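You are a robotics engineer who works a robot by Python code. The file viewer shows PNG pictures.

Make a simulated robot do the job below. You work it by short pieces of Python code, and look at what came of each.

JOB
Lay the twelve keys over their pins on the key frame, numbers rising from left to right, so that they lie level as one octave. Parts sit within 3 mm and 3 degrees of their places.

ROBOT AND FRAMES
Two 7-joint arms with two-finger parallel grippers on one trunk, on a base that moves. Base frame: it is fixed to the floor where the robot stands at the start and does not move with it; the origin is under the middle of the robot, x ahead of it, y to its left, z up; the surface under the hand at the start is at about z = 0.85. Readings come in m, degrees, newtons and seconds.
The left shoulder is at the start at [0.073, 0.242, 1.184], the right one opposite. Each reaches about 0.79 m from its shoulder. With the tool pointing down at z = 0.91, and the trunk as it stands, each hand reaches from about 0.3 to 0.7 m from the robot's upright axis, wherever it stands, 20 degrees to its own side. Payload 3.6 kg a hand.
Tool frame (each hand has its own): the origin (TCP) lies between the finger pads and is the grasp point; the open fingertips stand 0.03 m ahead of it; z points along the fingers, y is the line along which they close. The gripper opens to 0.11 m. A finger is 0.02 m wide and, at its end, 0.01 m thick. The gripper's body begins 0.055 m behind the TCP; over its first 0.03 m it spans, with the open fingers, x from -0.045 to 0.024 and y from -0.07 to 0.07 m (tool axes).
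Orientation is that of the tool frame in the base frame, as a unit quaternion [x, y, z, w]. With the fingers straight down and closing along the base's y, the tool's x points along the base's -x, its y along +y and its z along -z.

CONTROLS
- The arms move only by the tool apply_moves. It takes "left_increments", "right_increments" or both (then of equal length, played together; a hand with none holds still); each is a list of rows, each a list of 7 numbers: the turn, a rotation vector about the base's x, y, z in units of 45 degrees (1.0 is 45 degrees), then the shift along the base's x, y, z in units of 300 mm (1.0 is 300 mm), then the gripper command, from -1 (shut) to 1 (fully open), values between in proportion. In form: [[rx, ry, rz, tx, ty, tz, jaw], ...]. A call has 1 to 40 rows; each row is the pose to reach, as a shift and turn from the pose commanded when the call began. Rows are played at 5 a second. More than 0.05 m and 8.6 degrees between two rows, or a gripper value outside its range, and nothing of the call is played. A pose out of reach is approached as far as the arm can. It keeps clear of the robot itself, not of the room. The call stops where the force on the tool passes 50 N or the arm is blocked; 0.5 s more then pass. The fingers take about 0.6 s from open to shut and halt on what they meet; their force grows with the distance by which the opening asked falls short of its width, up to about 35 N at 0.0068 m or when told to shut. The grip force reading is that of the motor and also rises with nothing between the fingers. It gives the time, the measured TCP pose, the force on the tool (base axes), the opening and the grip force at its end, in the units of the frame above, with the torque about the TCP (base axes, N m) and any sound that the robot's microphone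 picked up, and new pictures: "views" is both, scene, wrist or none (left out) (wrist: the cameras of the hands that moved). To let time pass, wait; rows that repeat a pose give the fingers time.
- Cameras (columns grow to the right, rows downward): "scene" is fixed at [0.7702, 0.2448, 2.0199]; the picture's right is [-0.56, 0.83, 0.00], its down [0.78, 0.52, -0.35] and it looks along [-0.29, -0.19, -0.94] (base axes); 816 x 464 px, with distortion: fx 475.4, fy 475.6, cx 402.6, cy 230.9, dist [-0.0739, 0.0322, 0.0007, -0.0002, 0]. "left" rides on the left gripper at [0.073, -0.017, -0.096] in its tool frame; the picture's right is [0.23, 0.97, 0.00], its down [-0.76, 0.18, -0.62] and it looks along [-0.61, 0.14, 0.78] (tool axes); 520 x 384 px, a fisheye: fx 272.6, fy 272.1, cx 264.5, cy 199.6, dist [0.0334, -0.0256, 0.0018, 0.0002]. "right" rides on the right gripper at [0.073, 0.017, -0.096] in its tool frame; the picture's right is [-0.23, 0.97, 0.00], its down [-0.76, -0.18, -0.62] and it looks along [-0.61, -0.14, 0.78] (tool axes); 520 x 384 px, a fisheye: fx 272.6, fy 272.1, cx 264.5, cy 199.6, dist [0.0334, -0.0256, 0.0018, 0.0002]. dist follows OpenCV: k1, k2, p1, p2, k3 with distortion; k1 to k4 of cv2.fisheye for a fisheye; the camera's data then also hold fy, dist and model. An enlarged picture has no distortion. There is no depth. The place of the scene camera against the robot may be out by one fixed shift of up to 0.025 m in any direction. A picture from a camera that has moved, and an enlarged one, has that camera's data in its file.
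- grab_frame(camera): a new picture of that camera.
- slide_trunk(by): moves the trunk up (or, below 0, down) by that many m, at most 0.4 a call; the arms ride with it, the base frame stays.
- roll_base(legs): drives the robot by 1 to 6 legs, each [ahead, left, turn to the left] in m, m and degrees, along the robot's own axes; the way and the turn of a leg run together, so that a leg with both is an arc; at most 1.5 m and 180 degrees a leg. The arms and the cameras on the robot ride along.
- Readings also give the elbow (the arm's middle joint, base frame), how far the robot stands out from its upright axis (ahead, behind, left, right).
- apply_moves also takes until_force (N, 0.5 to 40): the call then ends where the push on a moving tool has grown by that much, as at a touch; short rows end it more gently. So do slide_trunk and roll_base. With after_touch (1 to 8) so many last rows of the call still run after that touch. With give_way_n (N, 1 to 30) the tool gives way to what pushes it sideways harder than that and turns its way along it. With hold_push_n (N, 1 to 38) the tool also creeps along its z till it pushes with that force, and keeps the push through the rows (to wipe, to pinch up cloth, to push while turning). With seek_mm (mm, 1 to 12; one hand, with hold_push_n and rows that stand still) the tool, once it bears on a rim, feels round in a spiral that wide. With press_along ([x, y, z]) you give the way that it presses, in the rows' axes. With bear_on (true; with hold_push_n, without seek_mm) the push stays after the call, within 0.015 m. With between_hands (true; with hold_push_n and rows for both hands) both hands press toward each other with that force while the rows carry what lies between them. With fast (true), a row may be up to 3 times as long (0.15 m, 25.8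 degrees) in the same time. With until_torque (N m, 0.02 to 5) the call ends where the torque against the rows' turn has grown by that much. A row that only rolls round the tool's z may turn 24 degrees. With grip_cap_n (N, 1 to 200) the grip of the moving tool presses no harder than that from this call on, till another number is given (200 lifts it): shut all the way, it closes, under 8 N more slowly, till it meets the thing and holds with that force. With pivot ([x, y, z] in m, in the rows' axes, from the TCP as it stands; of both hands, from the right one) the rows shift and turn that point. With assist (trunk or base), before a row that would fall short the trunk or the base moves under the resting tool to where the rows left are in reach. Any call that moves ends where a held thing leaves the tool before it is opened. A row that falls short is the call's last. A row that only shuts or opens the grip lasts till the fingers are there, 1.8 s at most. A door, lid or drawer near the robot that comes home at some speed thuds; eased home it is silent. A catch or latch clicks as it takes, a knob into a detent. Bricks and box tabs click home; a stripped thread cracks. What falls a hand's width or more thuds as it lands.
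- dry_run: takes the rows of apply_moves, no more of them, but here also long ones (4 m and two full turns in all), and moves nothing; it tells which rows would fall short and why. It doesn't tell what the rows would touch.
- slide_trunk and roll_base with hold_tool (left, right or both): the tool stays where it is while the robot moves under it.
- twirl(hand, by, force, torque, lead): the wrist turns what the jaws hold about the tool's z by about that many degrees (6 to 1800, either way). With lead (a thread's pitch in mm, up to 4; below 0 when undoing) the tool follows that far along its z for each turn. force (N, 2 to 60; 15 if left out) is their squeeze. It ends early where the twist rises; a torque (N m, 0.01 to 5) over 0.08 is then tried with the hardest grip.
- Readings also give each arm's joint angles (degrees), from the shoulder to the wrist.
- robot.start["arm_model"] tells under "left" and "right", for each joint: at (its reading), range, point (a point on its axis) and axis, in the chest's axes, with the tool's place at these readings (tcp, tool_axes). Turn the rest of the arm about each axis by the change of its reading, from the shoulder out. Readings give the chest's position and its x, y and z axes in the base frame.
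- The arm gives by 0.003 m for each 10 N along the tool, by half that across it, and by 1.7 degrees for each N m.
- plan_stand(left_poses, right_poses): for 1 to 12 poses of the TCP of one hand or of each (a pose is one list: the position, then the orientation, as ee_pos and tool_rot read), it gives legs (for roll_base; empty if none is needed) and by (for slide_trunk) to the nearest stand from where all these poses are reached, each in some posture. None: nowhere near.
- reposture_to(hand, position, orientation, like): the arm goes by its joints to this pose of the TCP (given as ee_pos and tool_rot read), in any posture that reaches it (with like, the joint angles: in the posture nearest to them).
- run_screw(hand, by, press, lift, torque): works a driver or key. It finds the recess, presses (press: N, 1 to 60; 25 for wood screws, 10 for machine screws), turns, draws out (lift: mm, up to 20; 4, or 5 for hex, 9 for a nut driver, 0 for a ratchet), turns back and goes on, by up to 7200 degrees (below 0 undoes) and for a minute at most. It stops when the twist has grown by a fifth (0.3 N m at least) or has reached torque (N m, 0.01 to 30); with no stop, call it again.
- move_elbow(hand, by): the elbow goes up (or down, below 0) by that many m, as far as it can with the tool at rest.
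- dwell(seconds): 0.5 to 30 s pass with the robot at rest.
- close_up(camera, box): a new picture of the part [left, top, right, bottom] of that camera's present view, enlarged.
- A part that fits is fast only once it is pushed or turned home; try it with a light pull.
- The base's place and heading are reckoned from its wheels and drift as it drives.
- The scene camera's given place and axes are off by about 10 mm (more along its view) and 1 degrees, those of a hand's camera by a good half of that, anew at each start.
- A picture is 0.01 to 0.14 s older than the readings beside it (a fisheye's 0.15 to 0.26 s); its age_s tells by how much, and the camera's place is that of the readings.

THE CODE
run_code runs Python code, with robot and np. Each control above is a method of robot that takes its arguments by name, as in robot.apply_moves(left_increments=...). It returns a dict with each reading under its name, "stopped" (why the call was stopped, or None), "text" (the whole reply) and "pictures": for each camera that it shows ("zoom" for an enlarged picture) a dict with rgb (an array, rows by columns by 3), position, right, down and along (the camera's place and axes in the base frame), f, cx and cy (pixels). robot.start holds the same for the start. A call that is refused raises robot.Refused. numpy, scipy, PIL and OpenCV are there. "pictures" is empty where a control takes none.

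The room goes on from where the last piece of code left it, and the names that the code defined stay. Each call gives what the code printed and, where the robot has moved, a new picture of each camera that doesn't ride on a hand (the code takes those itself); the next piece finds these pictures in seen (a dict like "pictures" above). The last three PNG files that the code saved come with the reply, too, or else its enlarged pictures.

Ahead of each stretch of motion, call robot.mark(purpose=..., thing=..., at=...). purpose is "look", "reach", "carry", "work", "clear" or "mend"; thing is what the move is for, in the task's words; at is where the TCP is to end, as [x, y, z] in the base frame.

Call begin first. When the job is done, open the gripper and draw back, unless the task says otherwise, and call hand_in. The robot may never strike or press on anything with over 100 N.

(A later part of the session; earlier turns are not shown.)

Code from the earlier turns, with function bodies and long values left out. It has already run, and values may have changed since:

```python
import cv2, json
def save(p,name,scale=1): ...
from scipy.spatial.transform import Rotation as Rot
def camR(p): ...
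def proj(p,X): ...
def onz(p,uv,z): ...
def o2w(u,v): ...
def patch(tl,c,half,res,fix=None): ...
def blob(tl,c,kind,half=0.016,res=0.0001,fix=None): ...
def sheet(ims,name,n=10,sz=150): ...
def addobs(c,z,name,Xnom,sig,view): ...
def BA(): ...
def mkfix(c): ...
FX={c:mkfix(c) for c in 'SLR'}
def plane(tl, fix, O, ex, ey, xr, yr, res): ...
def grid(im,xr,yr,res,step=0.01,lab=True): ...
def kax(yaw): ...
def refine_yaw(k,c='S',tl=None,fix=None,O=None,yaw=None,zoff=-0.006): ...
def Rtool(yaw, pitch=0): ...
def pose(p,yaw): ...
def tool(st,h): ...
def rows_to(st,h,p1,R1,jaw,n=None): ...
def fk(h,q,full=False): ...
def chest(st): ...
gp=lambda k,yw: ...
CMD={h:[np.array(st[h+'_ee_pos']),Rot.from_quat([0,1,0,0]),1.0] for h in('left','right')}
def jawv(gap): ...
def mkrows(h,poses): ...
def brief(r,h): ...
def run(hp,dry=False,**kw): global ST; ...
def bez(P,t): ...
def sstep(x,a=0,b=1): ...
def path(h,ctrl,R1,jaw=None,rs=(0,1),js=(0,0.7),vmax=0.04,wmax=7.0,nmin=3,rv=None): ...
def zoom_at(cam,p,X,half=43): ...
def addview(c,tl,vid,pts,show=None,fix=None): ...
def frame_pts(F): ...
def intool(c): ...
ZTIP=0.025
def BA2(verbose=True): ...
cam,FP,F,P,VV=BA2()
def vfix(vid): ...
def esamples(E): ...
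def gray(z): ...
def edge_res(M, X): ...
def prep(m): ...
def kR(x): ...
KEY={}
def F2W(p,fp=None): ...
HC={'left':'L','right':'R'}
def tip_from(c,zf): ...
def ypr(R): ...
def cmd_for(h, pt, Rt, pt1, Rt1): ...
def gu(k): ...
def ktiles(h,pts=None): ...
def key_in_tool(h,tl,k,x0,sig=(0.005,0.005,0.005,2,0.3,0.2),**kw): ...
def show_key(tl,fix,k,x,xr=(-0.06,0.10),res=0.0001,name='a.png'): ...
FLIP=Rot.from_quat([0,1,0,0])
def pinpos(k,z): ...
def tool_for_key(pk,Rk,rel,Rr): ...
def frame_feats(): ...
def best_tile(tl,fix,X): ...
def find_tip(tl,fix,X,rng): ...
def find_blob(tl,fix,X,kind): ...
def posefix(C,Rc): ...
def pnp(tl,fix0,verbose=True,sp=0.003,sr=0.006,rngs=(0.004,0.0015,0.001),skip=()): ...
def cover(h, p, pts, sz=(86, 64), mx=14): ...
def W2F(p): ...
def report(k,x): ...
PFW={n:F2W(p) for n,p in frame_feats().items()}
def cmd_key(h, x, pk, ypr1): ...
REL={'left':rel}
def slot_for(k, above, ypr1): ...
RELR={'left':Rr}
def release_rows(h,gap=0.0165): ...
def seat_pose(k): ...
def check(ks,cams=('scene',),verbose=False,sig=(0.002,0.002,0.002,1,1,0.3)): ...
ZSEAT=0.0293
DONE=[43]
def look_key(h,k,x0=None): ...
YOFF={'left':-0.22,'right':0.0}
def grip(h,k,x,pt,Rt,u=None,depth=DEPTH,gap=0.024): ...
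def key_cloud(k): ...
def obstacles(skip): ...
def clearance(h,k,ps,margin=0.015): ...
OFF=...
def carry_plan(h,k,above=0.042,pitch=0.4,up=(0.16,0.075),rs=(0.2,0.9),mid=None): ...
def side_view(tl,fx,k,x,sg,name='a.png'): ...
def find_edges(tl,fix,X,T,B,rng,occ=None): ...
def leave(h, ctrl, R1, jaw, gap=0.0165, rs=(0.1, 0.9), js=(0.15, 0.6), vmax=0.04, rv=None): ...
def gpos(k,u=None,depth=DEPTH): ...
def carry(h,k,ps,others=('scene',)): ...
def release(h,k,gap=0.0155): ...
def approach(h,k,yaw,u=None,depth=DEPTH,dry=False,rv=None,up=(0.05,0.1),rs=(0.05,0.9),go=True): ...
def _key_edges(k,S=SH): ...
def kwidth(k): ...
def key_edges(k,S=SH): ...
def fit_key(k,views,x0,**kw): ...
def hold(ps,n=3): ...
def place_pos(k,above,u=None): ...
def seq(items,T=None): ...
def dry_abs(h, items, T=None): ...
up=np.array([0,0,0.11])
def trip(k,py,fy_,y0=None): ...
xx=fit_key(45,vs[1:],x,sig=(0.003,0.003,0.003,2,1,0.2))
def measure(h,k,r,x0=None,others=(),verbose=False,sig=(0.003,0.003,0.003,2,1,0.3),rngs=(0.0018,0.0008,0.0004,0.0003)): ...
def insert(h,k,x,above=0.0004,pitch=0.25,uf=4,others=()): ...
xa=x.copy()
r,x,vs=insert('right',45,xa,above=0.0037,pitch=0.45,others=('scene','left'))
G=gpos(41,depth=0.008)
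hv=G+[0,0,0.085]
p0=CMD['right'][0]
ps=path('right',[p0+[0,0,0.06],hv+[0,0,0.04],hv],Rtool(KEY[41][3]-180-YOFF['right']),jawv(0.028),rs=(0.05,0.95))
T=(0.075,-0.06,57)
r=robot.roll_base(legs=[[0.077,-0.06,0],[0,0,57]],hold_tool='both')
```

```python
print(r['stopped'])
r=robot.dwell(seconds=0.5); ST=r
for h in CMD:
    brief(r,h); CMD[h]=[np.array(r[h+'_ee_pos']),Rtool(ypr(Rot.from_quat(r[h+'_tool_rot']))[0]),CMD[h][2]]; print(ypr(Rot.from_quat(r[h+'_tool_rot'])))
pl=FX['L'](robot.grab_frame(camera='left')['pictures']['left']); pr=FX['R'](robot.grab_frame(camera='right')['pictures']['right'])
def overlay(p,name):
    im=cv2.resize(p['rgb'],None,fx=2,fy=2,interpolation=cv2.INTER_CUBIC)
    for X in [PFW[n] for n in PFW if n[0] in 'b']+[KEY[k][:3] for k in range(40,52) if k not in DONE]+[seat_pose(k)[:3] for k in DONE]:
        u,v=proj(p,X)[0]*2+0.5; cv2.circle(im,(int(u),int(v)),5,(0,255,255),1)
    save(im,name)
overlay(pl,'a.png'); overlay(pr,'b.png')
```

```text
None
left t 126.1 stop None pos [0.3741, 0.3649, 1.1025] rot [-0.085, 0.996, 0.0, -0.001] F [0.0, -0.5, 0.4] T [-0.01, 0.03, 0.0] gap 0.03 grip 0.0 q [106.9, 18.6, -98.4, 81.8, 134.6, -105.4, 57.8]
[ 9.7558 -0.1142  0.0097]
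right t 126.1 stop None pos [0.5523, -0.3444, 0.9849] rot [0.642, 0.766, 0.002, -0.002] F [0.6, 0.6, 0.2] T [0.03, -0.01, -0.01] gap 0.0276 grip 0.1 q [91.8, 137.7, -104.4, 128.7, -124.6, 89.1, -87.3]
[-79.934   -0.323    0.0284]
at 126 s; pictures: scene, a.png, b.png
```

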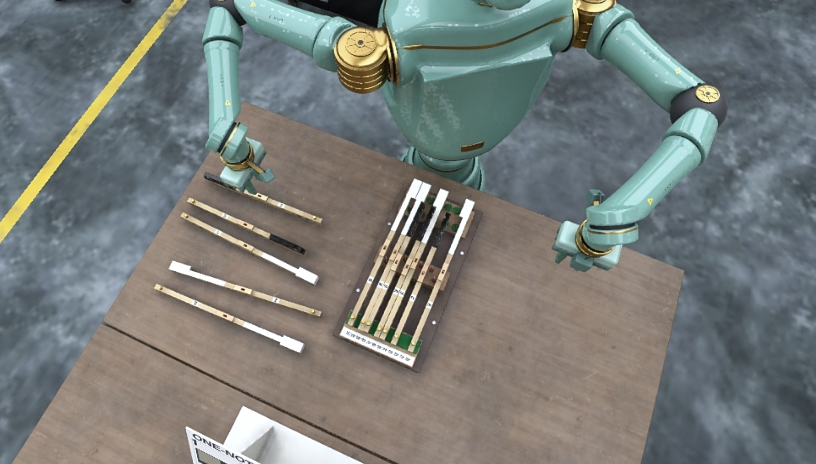

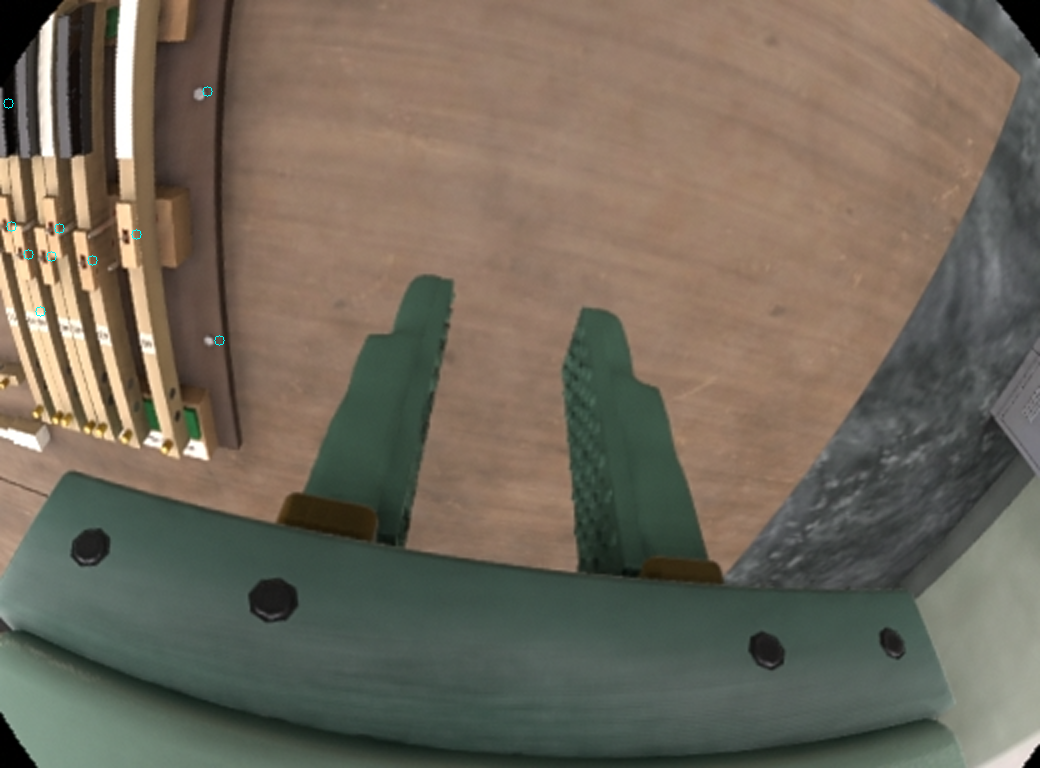

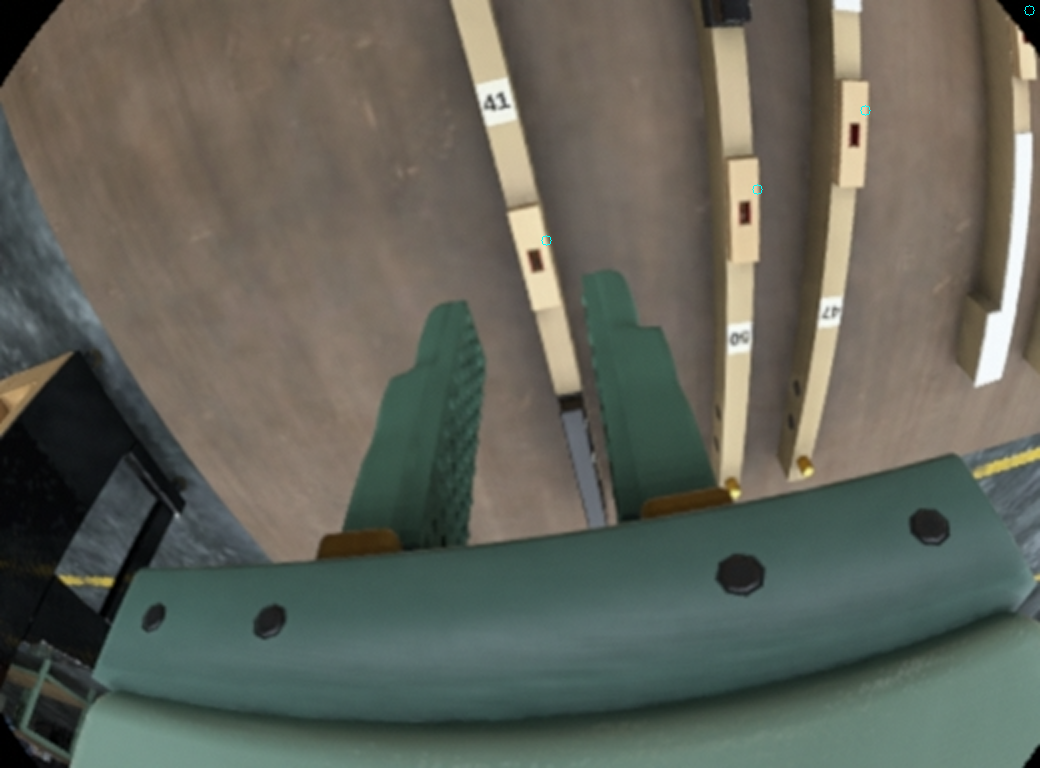

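```python
def rigid2(A,B):
    A=np.array(A)[:,:2];B=np.array(B)[:,:2]; a=A-A.mean(0); b=B-B.mean(0)
    th=np.arctan2((a[:,0]*b[:,1]-a[:,1]*b[:,0]).sum(),(a*b).sum()); R=np.array([[np.cos(th),-np.sin(th)],[np.sin(th),np.cos(th)]]); t=B.mean(0)-R@A.mean(0)
    print('drift',np.degrees(th).round(3),(t*1000).round(2),'res',((A@R.T+t-B)*1000).round(2).tolist()); return th,t
WT=[Rot.identity(),np.zeros(3)]
_fixS=mkfix('S')
def fixS(z):
    q=_fixS(z); q['position']=WT[0].apply(q['position'])+WT[1]
    for a in('right','down','along'): q[a]=WT[0].apply(q[a])
    return q
FX['S']=fixS
def shift_map(th,t):
    global FP,PFW
    R=Rot.from_euler('z',th); t=np.r_[t,0]
    FP=np.r_[R.apply(FP[:3])+t,FP[3]+th]
    for k in KEY: KEY[k]=np.r_[R.apply(KEY[k][:3])+t,KEY[k][3]+np.degrees(th),0,0]
    WT[0],WT[1]=R*WT[0],R.apply(WT[1])+t; PFW={n:F2W(p) for n,p in frame_feats().items()}
A_=[KEY[41][:3],KEY[50][:3],KEY[47][:3],PFW['b2'],PFW['b0'],seat_pose(40)[:3]]
B_=[onz(p,(np.array(uv)-0.5)/2,a[2])[0] for p,uv,a in zip([pr]*3+[pl]*3,[(535,261),(744,213),(854,135),(199,94),(209,341),(126,237)],A_)]
shift_map(*rigid2(A_,B_))
tl=ktiles('right')+cover('right',pr,[KEY[k][:3]+kR(KEY[k]).apply([u,0,0]) for k in(50,47) for u in(-0.05,-0.02,0,0.02,0.06,0.09)])
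A_=[];B_=[]
for k in(41,50,47):
    x=fit_key(k,[(tl,FX['R'])],KEY[k],sig=(0.005,0.005,0.002,2,0.2,0.2),rngs=(0.003,0.0015,0.0008,0.0004),verbose=False); print(k,(x-KEY[k])*[1000,1000,1000,1,1,1]); A_.append(KEY[k][:3]); B_.append(x[:3])
tL=cover('left',pl,list(PFW.values())); fL,_=pnp(tL,FX['L']); z0=FX['L'](tL[0]); z1=fL(tL[0])
for n in('b2','b0','t40'):
    A_.append(PFW[n]); B_.append(z0['position']+camR(z0)@camR(z1).T@(PFW[n]-z1['position']))
print(np.array(B_)[:,2]-np.array(A_)[:,2])
shift_map(*rigid2(A_,B_)); BASE=np.array(r['robot x, y, heading'][:2])
def trip(k,py,fy_,y0):
    mid=(gpos(k)+place_pos(k,0))/2+up; mid[0]=max(mid[0],0.62)
    return [(mid,(py+ypr(CMD['right'][1])[0])/2),(gpos(k)+up,py),(gpos(k),py),(gpos(k)+up,py),(mid,(py+fy_)/2),(place_pos(k,0.09),fy_),(place_pos(k,0),fy_),(place_pos(k,0.07),fy_)]
for k in(41,50,47,44,42):
    opts=[(KEY[k][3]-180,-170.8)] if KEY[k][3]>0 else [(KEY[k][3],9.2),(KEY[k][3]-180,-170.8)]
    for py,fy_ in opts: print('  ',k,round(py),round(fy_),dry_abs('right',trip(k,py,fy_,0))[:260])
save(np.zeros((8,8,3),np.uint8),'z.png')
```

```text
drift -0.902 [ 0.82 -0.05] res [[0.1, -0.42], [0.13, -0.27], [-0.11, -0.17], [0.25, -0.08], [0.11, 0.36], [-0.49, 0.58]]
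41 [ 0.4389  0.0272 -0.4637  0.0073 -0.5901 -0.1459]
50 [ 0.3928  0.1765  0.3855 -0.0461  0.0577 -0.4652]
47 [ 0.5384 -0.0395  0.0058 -0.1912  0.2483 -0.0485]
pnp shift [-0.17 -0.76 -1.08] [-0.04 -0.01  0.14] sd [0.51 0.41 0.41] [0.07 0.07 0.05] b0:0.24 b2:0.27 t40:0.05 t41:0.08 t42:0.16 t43:0.12 t44:0.08 f44:0.22 t45:0.08 t46:0.13 t47:0.05 t48:0.04 t49:0.03 t50:0.04
[-0.0005  0.0004  0.      0.0009  0.0009  0.0009]
drift 0.058 [-0.02 -0.27] res [[-0.09, 0.26], [-0.06, 0.2], [-0.25, 0.46], [0.16, -0.62], [0.05, 0.01], [0.18, -0.3]]
   41 -80 -171 every row is in reach
   50 -82 9 every row is in reach
   50 -262 -171 every row is in reach
   47 -83 9 every row is in reach
   47 -263 -171 every row is in reach
   44 -74 -171 every row is in reach
   42 -79 9 every row is in reach
   42 -259 -171 every row is in reach
at 126 s; pictures: scene, z.png
```

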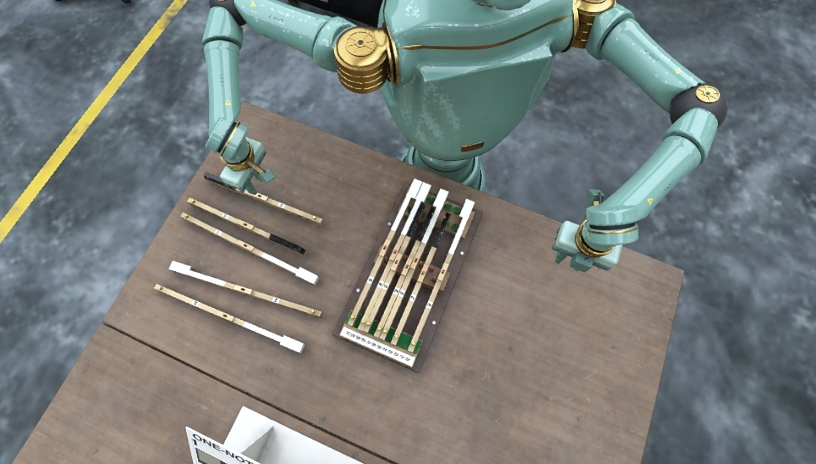

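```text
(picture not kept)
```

```python
def approach2(h,k,yaw,ctrl,u=None,depth=0.008,rs=(0.05,0.9),rv=None,go=True):
    G=gpos(k,u,depth); hov=G+[0,0,0.03]
    ps=hold(path(h,list(ctrl(CMD[h][0],hov))+[hov],Rtool(yaw-YOFF[h]),jawv(0.028),rs=rs,rv=rv))
    t=run({h:ps},dry=True); print(len(ps),t,'tips',[round(float(p[0][2])-ZTIP,3) for p in ps])
    if not go or 'every row' not in t: return None
    robot.mark(purpose='reach',thing='key %d'%k,at=list(map(float,G)))
    r=run({h:ps},views='wrist'); save(r['pictures'][h],'a.png',2)
    tl,x,pt,Rt=look_key(h,k); show_key(tl,FX[HC[h]],k,x,xr=(-0.08,0.08),name='b.png'); return x,pt,Rt
A=approach2('right',41,KEY[41][3]-180,lambda p0,hv:[hv+[0,0,0.025]])
```

```text
7 every row is in reach tips [0.95, 0.932, 0.914, 0.904, 0.904, 0.904, 0.904]
right t 127.6 stop None pos [0.5495, -0.3455, 0.9294] rot [0.642, 0.766, 0.002, -0.002] F [-0.8, 0.4, -0.5] T [0.03, 0.01, 0.0] gap 0.0276 grip 0.0 q [95.9, 135.3, -116.8, 125.1, -129.2, 80.9, -83.1]
   > right joints allow a turn about the tool's z of: [270.0, -100.0]
   cmd [ 0.55   -0.3457  0.9292] err mm [-0.4533  0.1897  0.2188] deg [0.3231 0.0282 0.0868]
41 pos [ 0.5521 -0.3614  0.8817] ypr [100.14  -0.16  -0.07] sd [0.01 0.01 0.04] [0.01 0.07 0.02] {}
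     {'be': (6, 0.1), 'bot': (57, 0.1), 'bs': (28, 0.1), 'lab': (10, -0.0), 'se': (12, -0.3), 'ss': (10, -0.3), 'tf': (19, -0.1), 'tr': (38, 0.1)} mad 0.16
   tip [ 0.5494 -0.3449  0.9036] [-79.8396  -0.0883   0.096 ]  key from tip (mm) [ 16.7   -0.2  -21.91] ypr [179.98  -0.25   0.03]
   key-scene [-0.63  0.08 -0.52] tip-cmd [-0.59  0.77 -0.59] [ 0.18 -0.09  0.1 ]
at 128 s; pictures: scene, a.png, b.png
```

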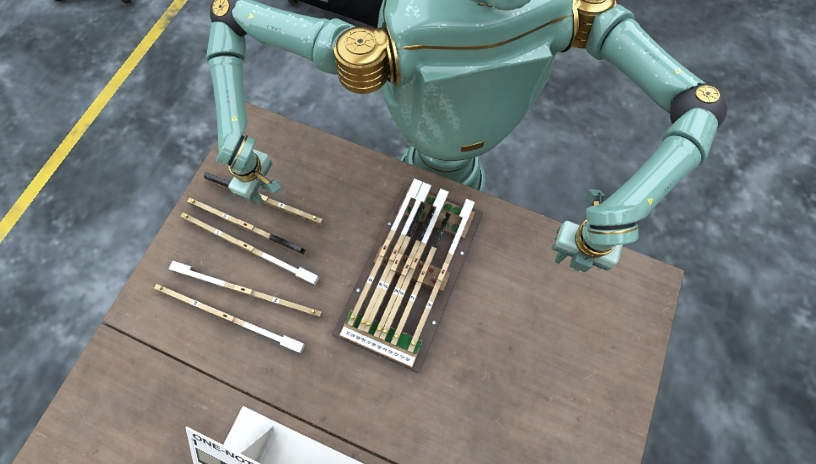

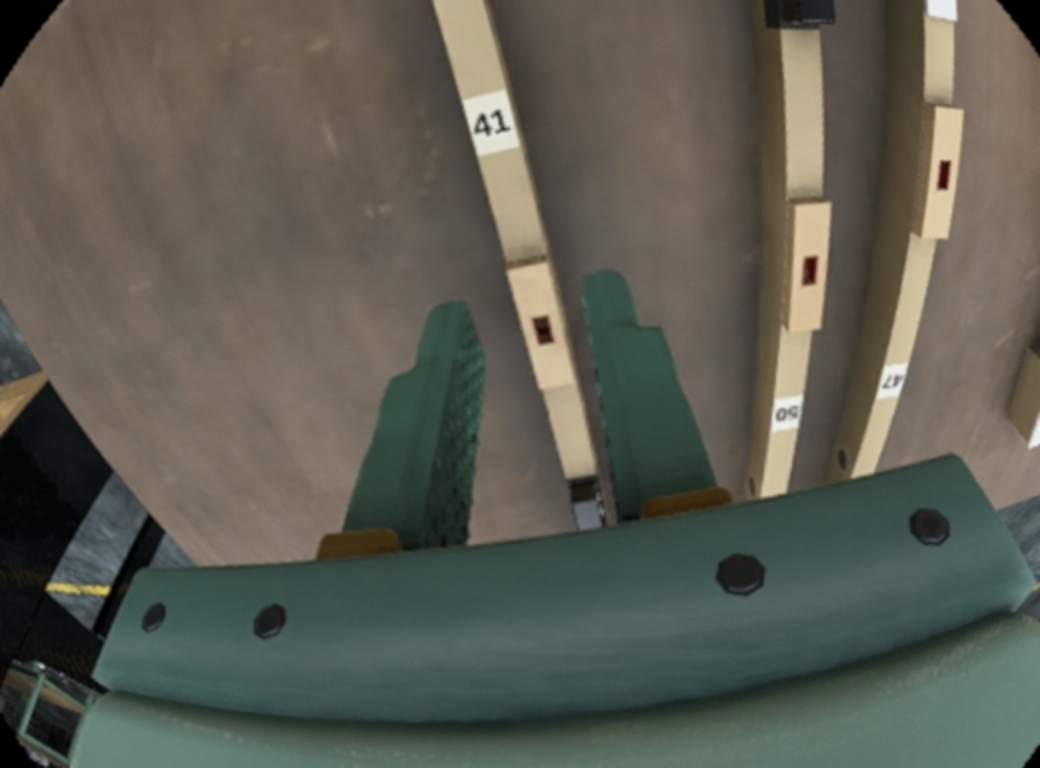

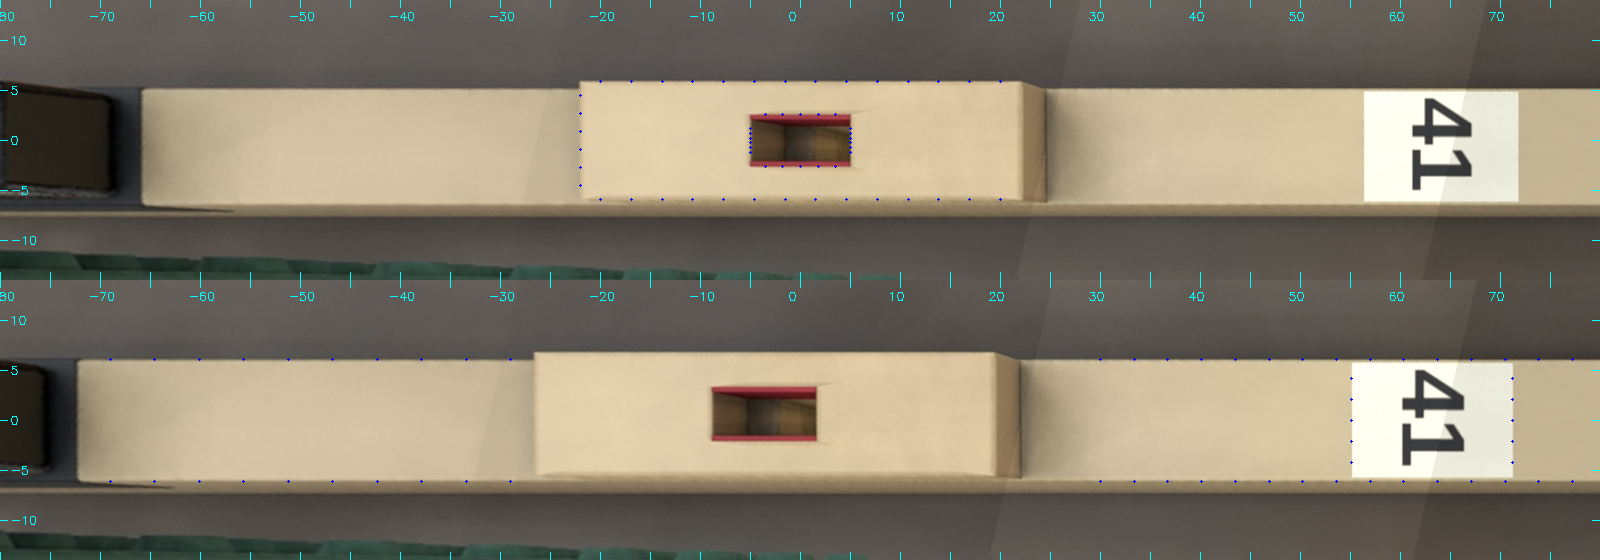

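```python
r,x2=grip('right',41,*A,depth=0.008)
e=RELR['right'].as_euler('ZYX',degrees=True); RELR['right']=Rot.from_euler('ZYX',[e[0],0.1,e[2]],degrees=True)
OFF['right']=(np.array([-0.0005,0.0,-0.0004]),Rot.from_euler('z',0.25,degrees=True))
ps=carry_plan('right',41,above=0.043,up=(0.14,0.08),rs=(0.15,0.88),mid=[np.array([0.68,-0.08,1.04])])
```

```text
step [ -0.02  -0.71 -29.98] -0.17
right t 130.1 stop None pos [0.5494, -0.3453, 0.8981] rot [0.645, 0.764, 0.001, -0.001] F [0.0, 0.3, 0.6] T [0.16, 0.05, 0.04] gap 0.0117 grip 35.1 q [99.6, 133.8, -124.0, 121.9, -131.8, 77.3, -81.0]
   > right joints allow a turn about the tool's z of: [270.0, -110.0]
   cmd [ 0.5499 -0.3464  0.8992] err mm [-0.5309  1.0969 -1.1049] deg [ 0.1615  0.0139 -0.1539]
41 pos [ 0.552  -0.3608  0.8815] ypr [99.95 -0.15  0.01] sd [0.01 0.01 0.03] [0.01 0.06 0.03] {}
     {'be': (2, -0.7), 'bot': (30, 0.0), 'bs': (11, 0.0), 'lab': (10, -0.1), 'se': (12, -0.2), 'ss': (7, -0.2), 'tf': (5, -0.3), 'tr': (36, 0.1)} mad 0.13
   tip [ 0.5494 -0.3449  0.8731] [-80.2959  -0.0495  -0.053 ]  key from tip (mm) [16.07 -0.09  8.48] ypr [-179.76   -0.2    -0.04]
clear mm [ 14  39  69  91 105 115  87  91 129 132  60  62  63  63  63  63  59  55  49  37  20   7   7   7   7] axis dist 0.312
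25 every row is in reach
at 130 s; pictures: scene, a.png
```

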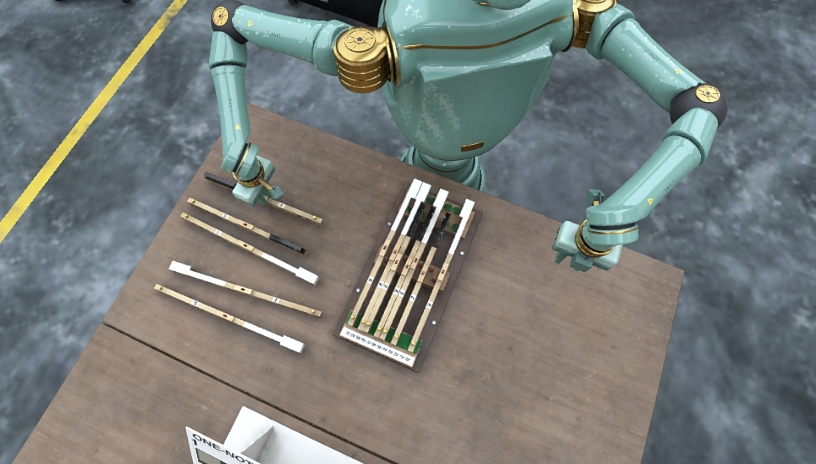

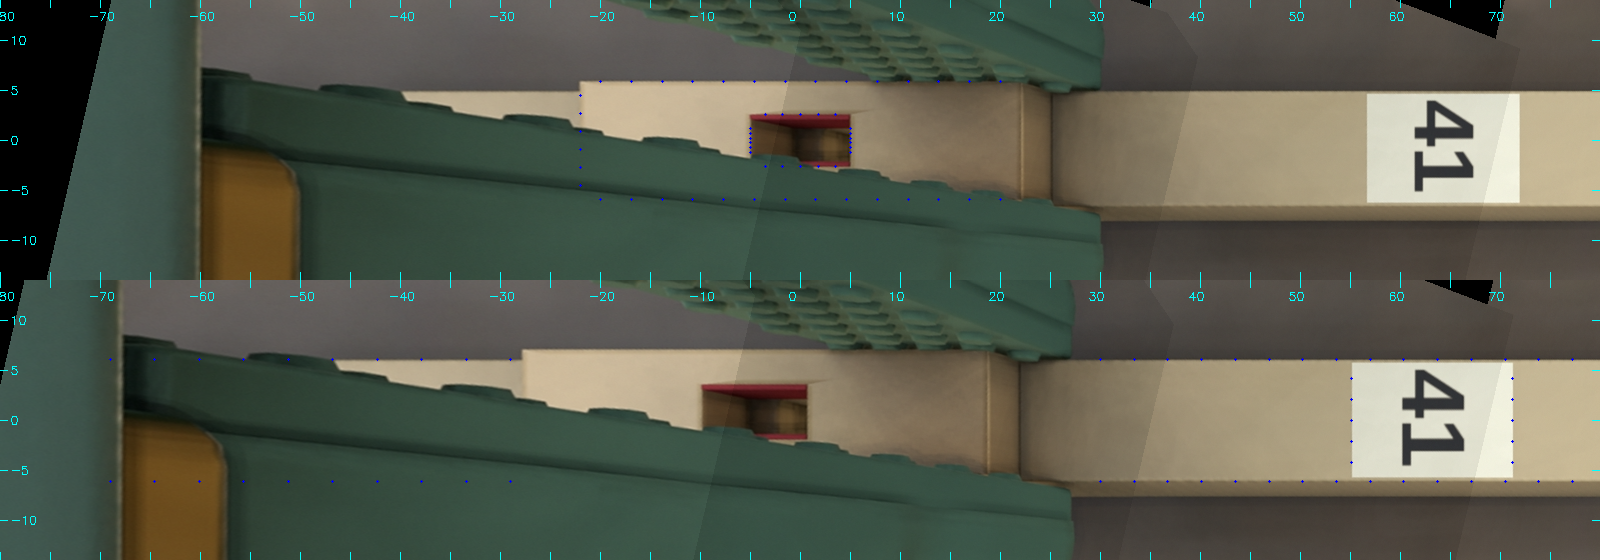

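```python
r,x,vs=carry('right',41,ps,others=('scene','left'))
xx=fit_key(41,vs[1:],x,sig=(0.003,0.003,0.003,2,1,0.1)); report(41,xx)
show_key(*vs[0],41,x,xr=(-0.08,0.08),name='b.png')
```

```text
right t 135.2 stop None pos [0.5202, 0.1403, 0.9809] rot [0.997, 0.077, 0.007, 0.001] F [-0.4, 0.7, -0.6] T [-0.01, 0.0, -0.01] gap 0.0117 grip 34.8 q [92.4, 42.4, -99.7, 107.2, -125.5, 95.5, 75.1]
   > right joints allow a turn about the tool's z of: [120.0, -250.0]
   cmd [0.5214 0.1408 0.9822] err mm [-1.1518 -0.4716 -1.2653] deg [-0.1743 -0.3218 -0.0637]
pnp shift [-3.71  1.2   0.76] [ 0.08 -0.15  0.15] sd [0.56 0.34 0.15] [0.09 0.17 0.06] r44:0.24 b0:0.05 t40:0.15 t43:0.09 t44:0.07 t45:0.05 t46:0.02 t47:0.02 t48:0.06 t49:0.04 t50:0.08 t51:0.06
   KEY 41 hole-pin [-1.17 -1.36] top-pin [-1.36  0.47] front-pin [-1.15  0.62] above seat 41.70 front 40.58 ypr [-0.74  0.44 -3.74]
   KEY 41 hole-pin [-0.63  0.58] top-pin [-0.95  0.41] front-pin [-0.62  0.71] above seat 42.27 front 40.47 ypr [-0.05  0.67  0.36]
   tip [0.5197 0.1414 0.9556] level 61.5 tip-cmd [-1.82  0.56 -1.59] [ 0.19 -0.29  0.22] in hand [15.57  0.32  9.01] [-179.74   -0.12    0.54]
41 pos [0.5041 0.1388 0.9646] ypr [9.3  0.62 0.3 ] sd [0.04 0.05 0.05] [0.03 0.03 0.09] {}
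     {'be': (11, 0.6), 'bs': (20, 1.1), 'lab': (20, -0.1), 'rear': (5, 0.5), 'se': (12, 0.2), 'ss': (11, -0.3), 'tf': (20, 0.1), 'tr': (138, 0.1)} mad 0.25
   KEY 41 hole-pin [-0.81  0.78] top-pin [-1.11  0.64] front-pin [-0.8   1.03] above seat 42.52 front 40.86 ypr [-0.09  0.62  0.3 ]
at 135 s; pictures: scene, a.png, b.png
```

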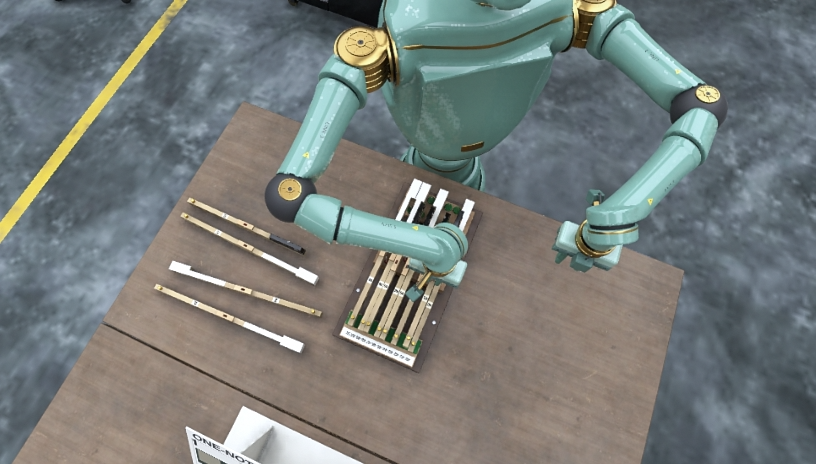

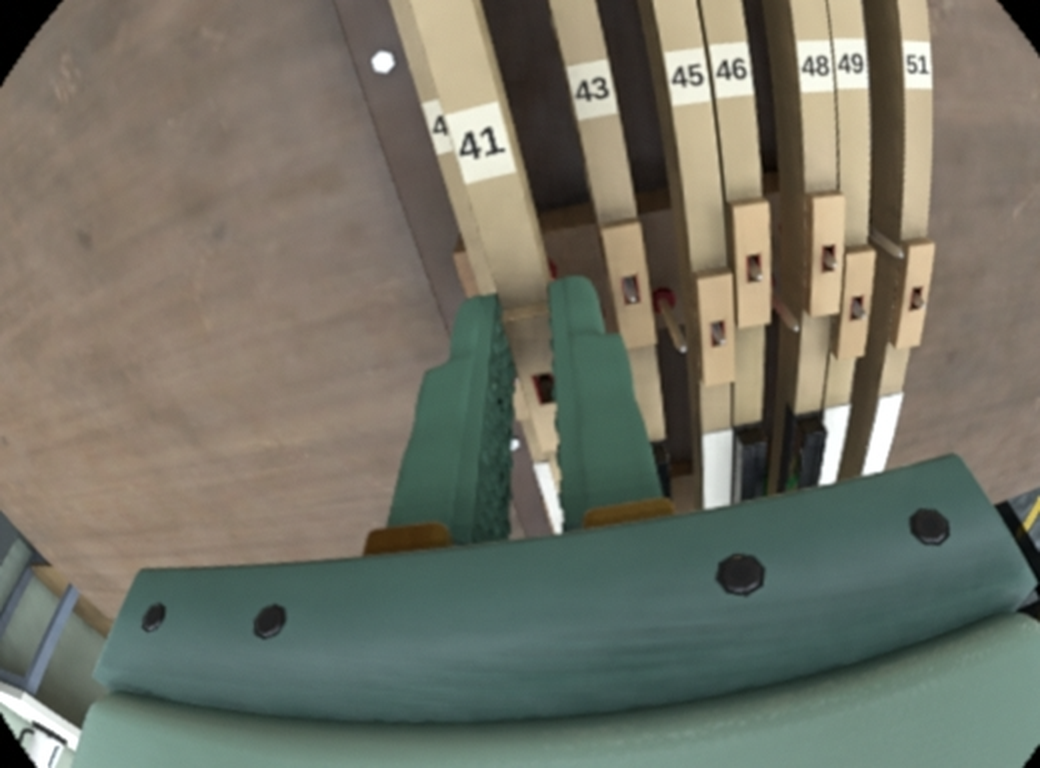

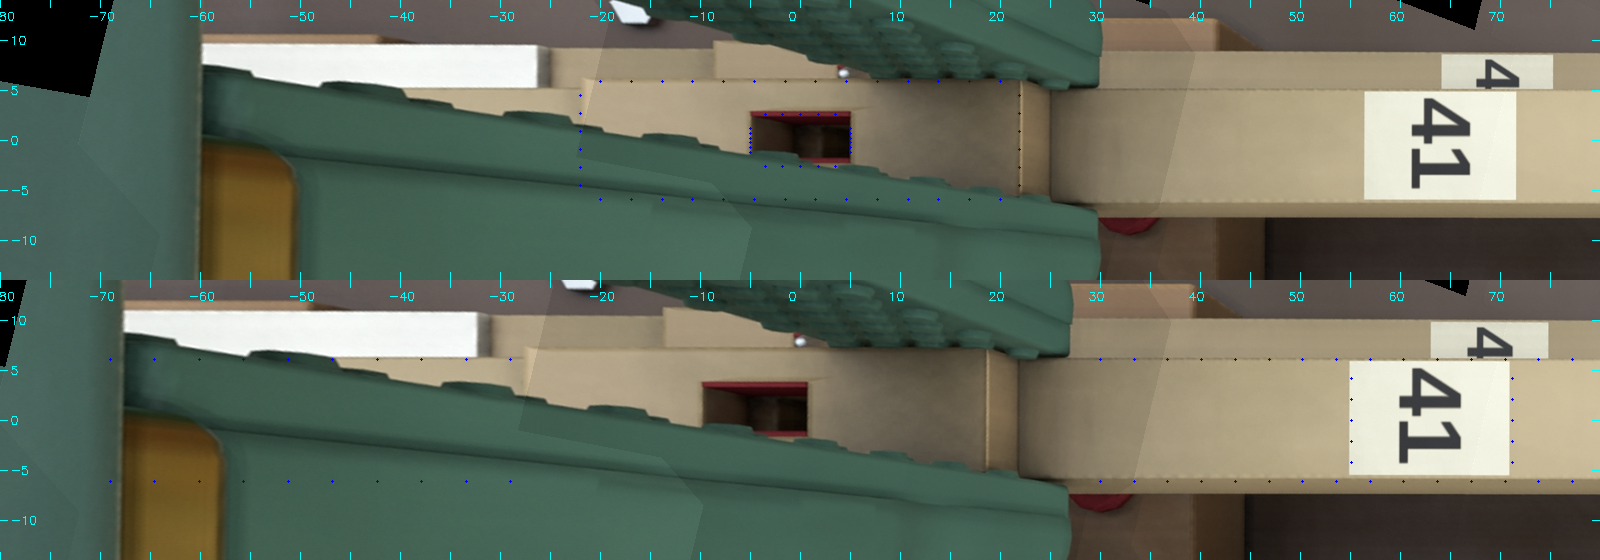

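```python
def refit(h,k,vs,rel0,e0):
    tl,fx=vs[0]; pt,Rt=tip_from(HC[h],fx(tl[0])); Rh=Rt*FLIP.inv(); Rr=Rot.from_euler('ZYX',np.array(e0)*[1,-1,1],degrees=True)
    xp=np.r_[pt+Rh.apply(rel0),(Rh*Rr).as_euler('ZYX',degrees=True)*[1,-1,1]]; print('from pick:'); report(k,xp)
    sig=(0.001,0.001,0.0005,0.4,0.2,0.15)
    x1=fit_key(k,vs[:1],xp,sig=sig,rngs=(0.0006,0.0003,0.0003),verbose=False); print('hand:'); report(k,x1)
    x2=fit_key(k,vs[1:],x1,sig=(0.002,0.002,0.002,1,1,0.03),rngs=(0.0008,0.0005),verbose=False); print('others:'); report(k,x2)
    x=x1.copy(); x[:3]=0.6*x1[:3]+0.4*x2[:3]; x[2]=0.3*x1[2]+0.7*x2[2]; x[3]=0.5*(x1[3]+x2[3]); x[4]=0.2*x1[4]+0.8*x2[4]; print('used:'); report(k,x)
    REL[h]=Rh.inv().apply(x[:3]-pt); RELR[h]=Rh.inv()*kR(x); print('   in hand',(REL[h]*1000).round(2),(RELR[h].as_euler('ZYX',degrees=True)*[1,-1,1]).round(2))
    show_key(tl,fx,k,x1,xr=(-0.08,0.08),name='b.png'); return x
x=refit('right',41,vs,np.array([16.07,-0.09,8.48])/1000,[-179.76,-0.2,-0.04])
```

```text
from pick:
   KEY 41 hole-pin [-1.16  0.71] top-pin [-1.45  0.82] front-pin [-1.15  0.87] above seat 41.73 front 40.15 ypr [-0.06  0.59 -0.22]
hand:
   KEY 41 hole-pin [-1.58  0.7 ] top-pin [-1.46  0.84] front-pin [-1.58  0.84] above seat 41.54 front 42.18 ypr [-0.05 -0.24 -0.3 ]
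others:
   KEY 41 hole-pin [-0.92  0.63] top-pin [-1.16  0.77] front-pin [-0.92  1.02] above seat 42.55 front 41.26 ypr [-0.15  0.48 -0.3 ]
used:
   KEY 41 hole-pin [-1.18  0.67] top-pin [-1.34  0.82] front-pin [-1.18  0.94] above seat 42.24 front 41.35 ypr [-0.1   0.33 -0.3 ]
   in hand [15.96 -0.09  8.99] [-179.8    -0.45   -0.12]
at 135 s; pictures: b.png
```

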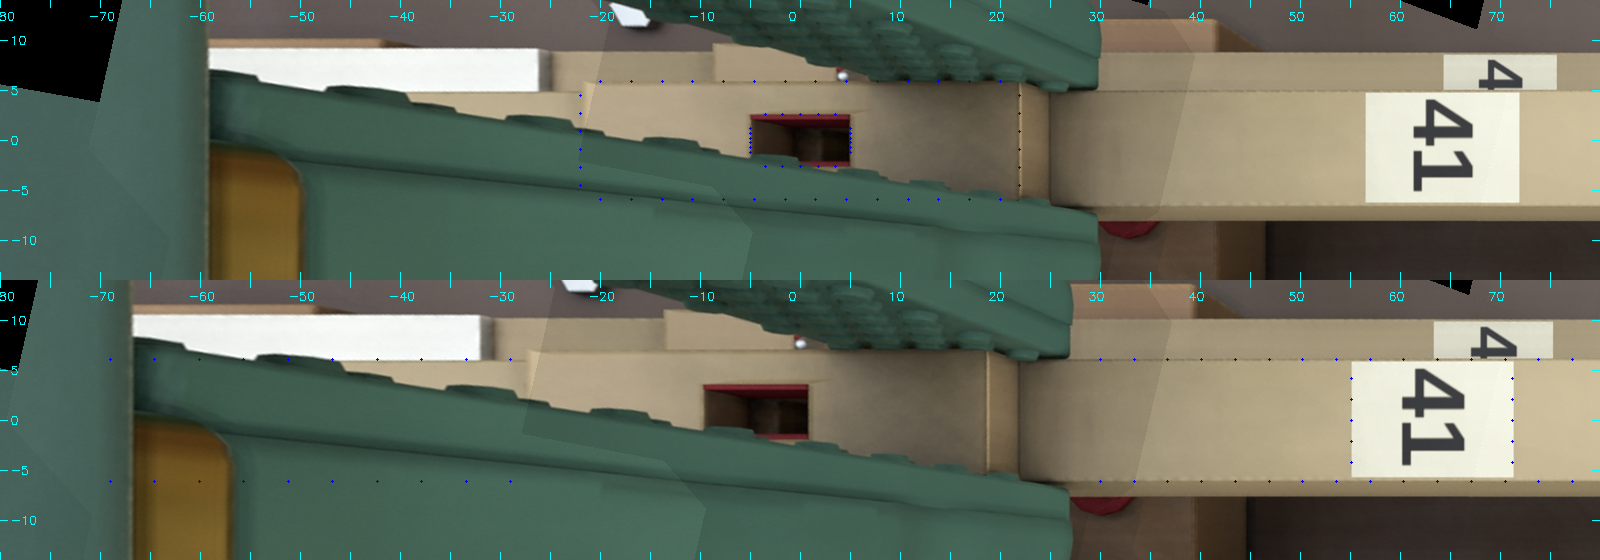

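```python
ex,ey=kax(np.degrees(FP[3])); x[:3]+=ex*0.0002; x[4]=0.5; report(41,x)
r,x,vs=insert('right',41,x,above=0.0042,pitch=0.45,others=('scene','left'))
```

```text
KEY 41 hole-pin [-0.9   0.67] top-pin [-1.14  0.82] front-pin [-0.89  0.94] above seat 42.24 front 40.90 ypr [-0.1  0.5 -0.3]
   step [  1.07  -0.71 -38.06] [ 0.1   0.05 -0.3 ]
right t 138.1 stop None pos [0.5232, 0.1401, 0.9437] rot [0.997, 0.078, 0.004, -0.002] F [1.0, 0.4, -1.3] T [-0.04, 0.07, 0.02] gap 0.0117 grip 35.2 q [87.6, 41.9, -100.4, 105.0, -127.7, 91.1, 76.2]
   > right joints allow a turn about the tool's z of: [120.0, -260.0]
   cmd [0.5224 0.1401 0.9441] err mm [ 0.7823  0.0356 -0.4044] deg [-0.1447 -0.0502 -0.0508]
pnp shift [-2.39  0.93 -0.22] [ 0.03 -0.11  0.05] sd [0.43 0.25 0.16] [0.08 0.16 0.06] r44:0.51 b0:0.09 t40:0.21 t41:0.18 t43:0.02 t44:0.10 t45:0.06 t46:0.10 t47:0.17 t48:0.10 t49:0.12 t50:0.04 t51:0.00
   KEY 41 hole-pin [-0.32  0.02] top-pin [-0.46 -0.05] front-pin [-0.32  0.53] above seat 4.68 front 3.93 ypr [-0.19  0.28  0.16]
   KEY 41 hole-pin [-0.05 -0.02] top-pin [-0.2  -0.14] front-pin [-0.04  0.48] above seat 5.11 front 4.28 ypr [-0.19  0.31  0.26]
   tip [0.5207 0.1407 0.9184] level 24.3 tip-cmd [-1.87  0.45 -0.66] [ 0.04 -0.    0.07] in hand [15.71 -0.03  8.9 ] [-179.83   -0.14   -0.01]
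at 138 s; pictures: scene, a.png
```

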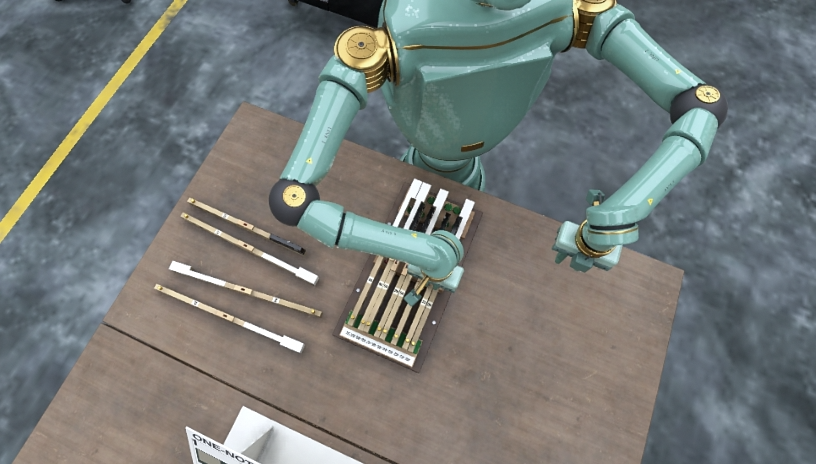

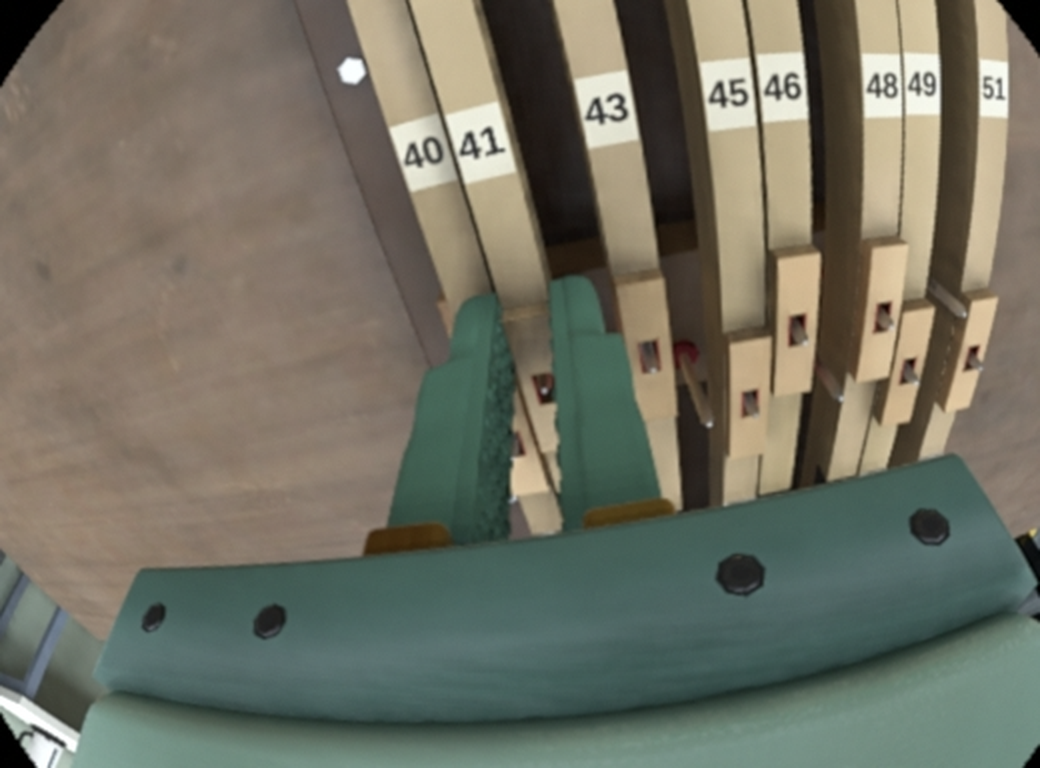

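```python
DONE.append(41)
r=release('right',41)
A=approach2('right',44,KEY[44][3]-180,lambda p0,hv:[p0+[0,0,0.05],hv+[-0.02,0.02,0.1]],depth=0.0065)
vs=check([41],cams=('scene','left'))
```

```text
right t 139.8 stop None pos [0.5221, 0.1398, 0.972] rot [0.997, 0.078, 0.004, -0.002] F [0.1, -0.8, 0.4] T [0.04, 0.0, 0.01] gap 0.0156 grip 0.0 q [90.8, 42.7, -99.4, 106.6, -126.0, 94.3, 75.0]
   > right joints allow a turn about the tool's z of: [120.0, -250.0]
   cmd [0.5224 0.1401 0.9721] err mm [-0.3177 -0.2644 -0.1044] deg [-0.1447 -0.0502 -0.0508]
22 every row is in reach tips [0.959, 0.969, 0.976, 0.98, 0.982, 0.983, 0.983, 0.983, 0.983, 0.982, 0.98, 0.978, 0.975, 0.97, 0.964, 0.954, 0.938, 0.919, 0.906, 0.906, 0.906, 0.906]
right t 144.2 stop None pos [0.7748, -0.2553, 0.9303] rot [0.604, 0.797, 0.003, -0.002] F [-0.5, -0.1, 0.3] T [-0.03, -0.02, -0.03] gap 0.028 grip 0.0 q [91.0, 90.2, -109.9, 77.8, -106.1, 77.9, -94.1]
   > right joints allow a turn about the tool's z of: [260.0, -70.0]
   cmd [ 0.7749 -0.2549  0.9308] err mm [-0.0901 -0.3778 -0.4553] deg [ 0.4124 -0.025  -0.0021]
44 pos [ 0.7707 -0.2396  0.8824] ypr [105.8   -0.25  -0.  ] sd [0.01 0.04 0.1 ] [0.01 0.06 0.02] {}
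     {'be': (6, 0.3), 'bot': (57, 0.1), 'bs': (28, -0.1), 'ive': (7, -0.1), 'ivs': (42, -0.2), 'se': (12, 0.1), 'ss': (10, -0.1), 'tf': (20, 0.0), 'tr': (19, 0.1)} mad 0.14
   tip [ 0.7747 -0.2544  0.9046] [-74.3271  -0.2667  -0.1083]  key from tip (mm) [-15.25   0.2  -22.3 ] ypr [-179.88   -0.52   -0.11]
   key-scene [ 0.15 -0.05  0.15] tip-cmd [-0.22  0.52 -1.12] [-0.02 -0.27 -0.11]
   KEY 41 hole-pin [ 0.11 -0.2 ] top-pin [ 0.13 -0.19] front-pin [ 0.11 -0.03] above seat 0.08 front 0.18 ypr [-0.06 -0.04 -0.02]
at 144 s; pictures: scene, a.png, b.png
```

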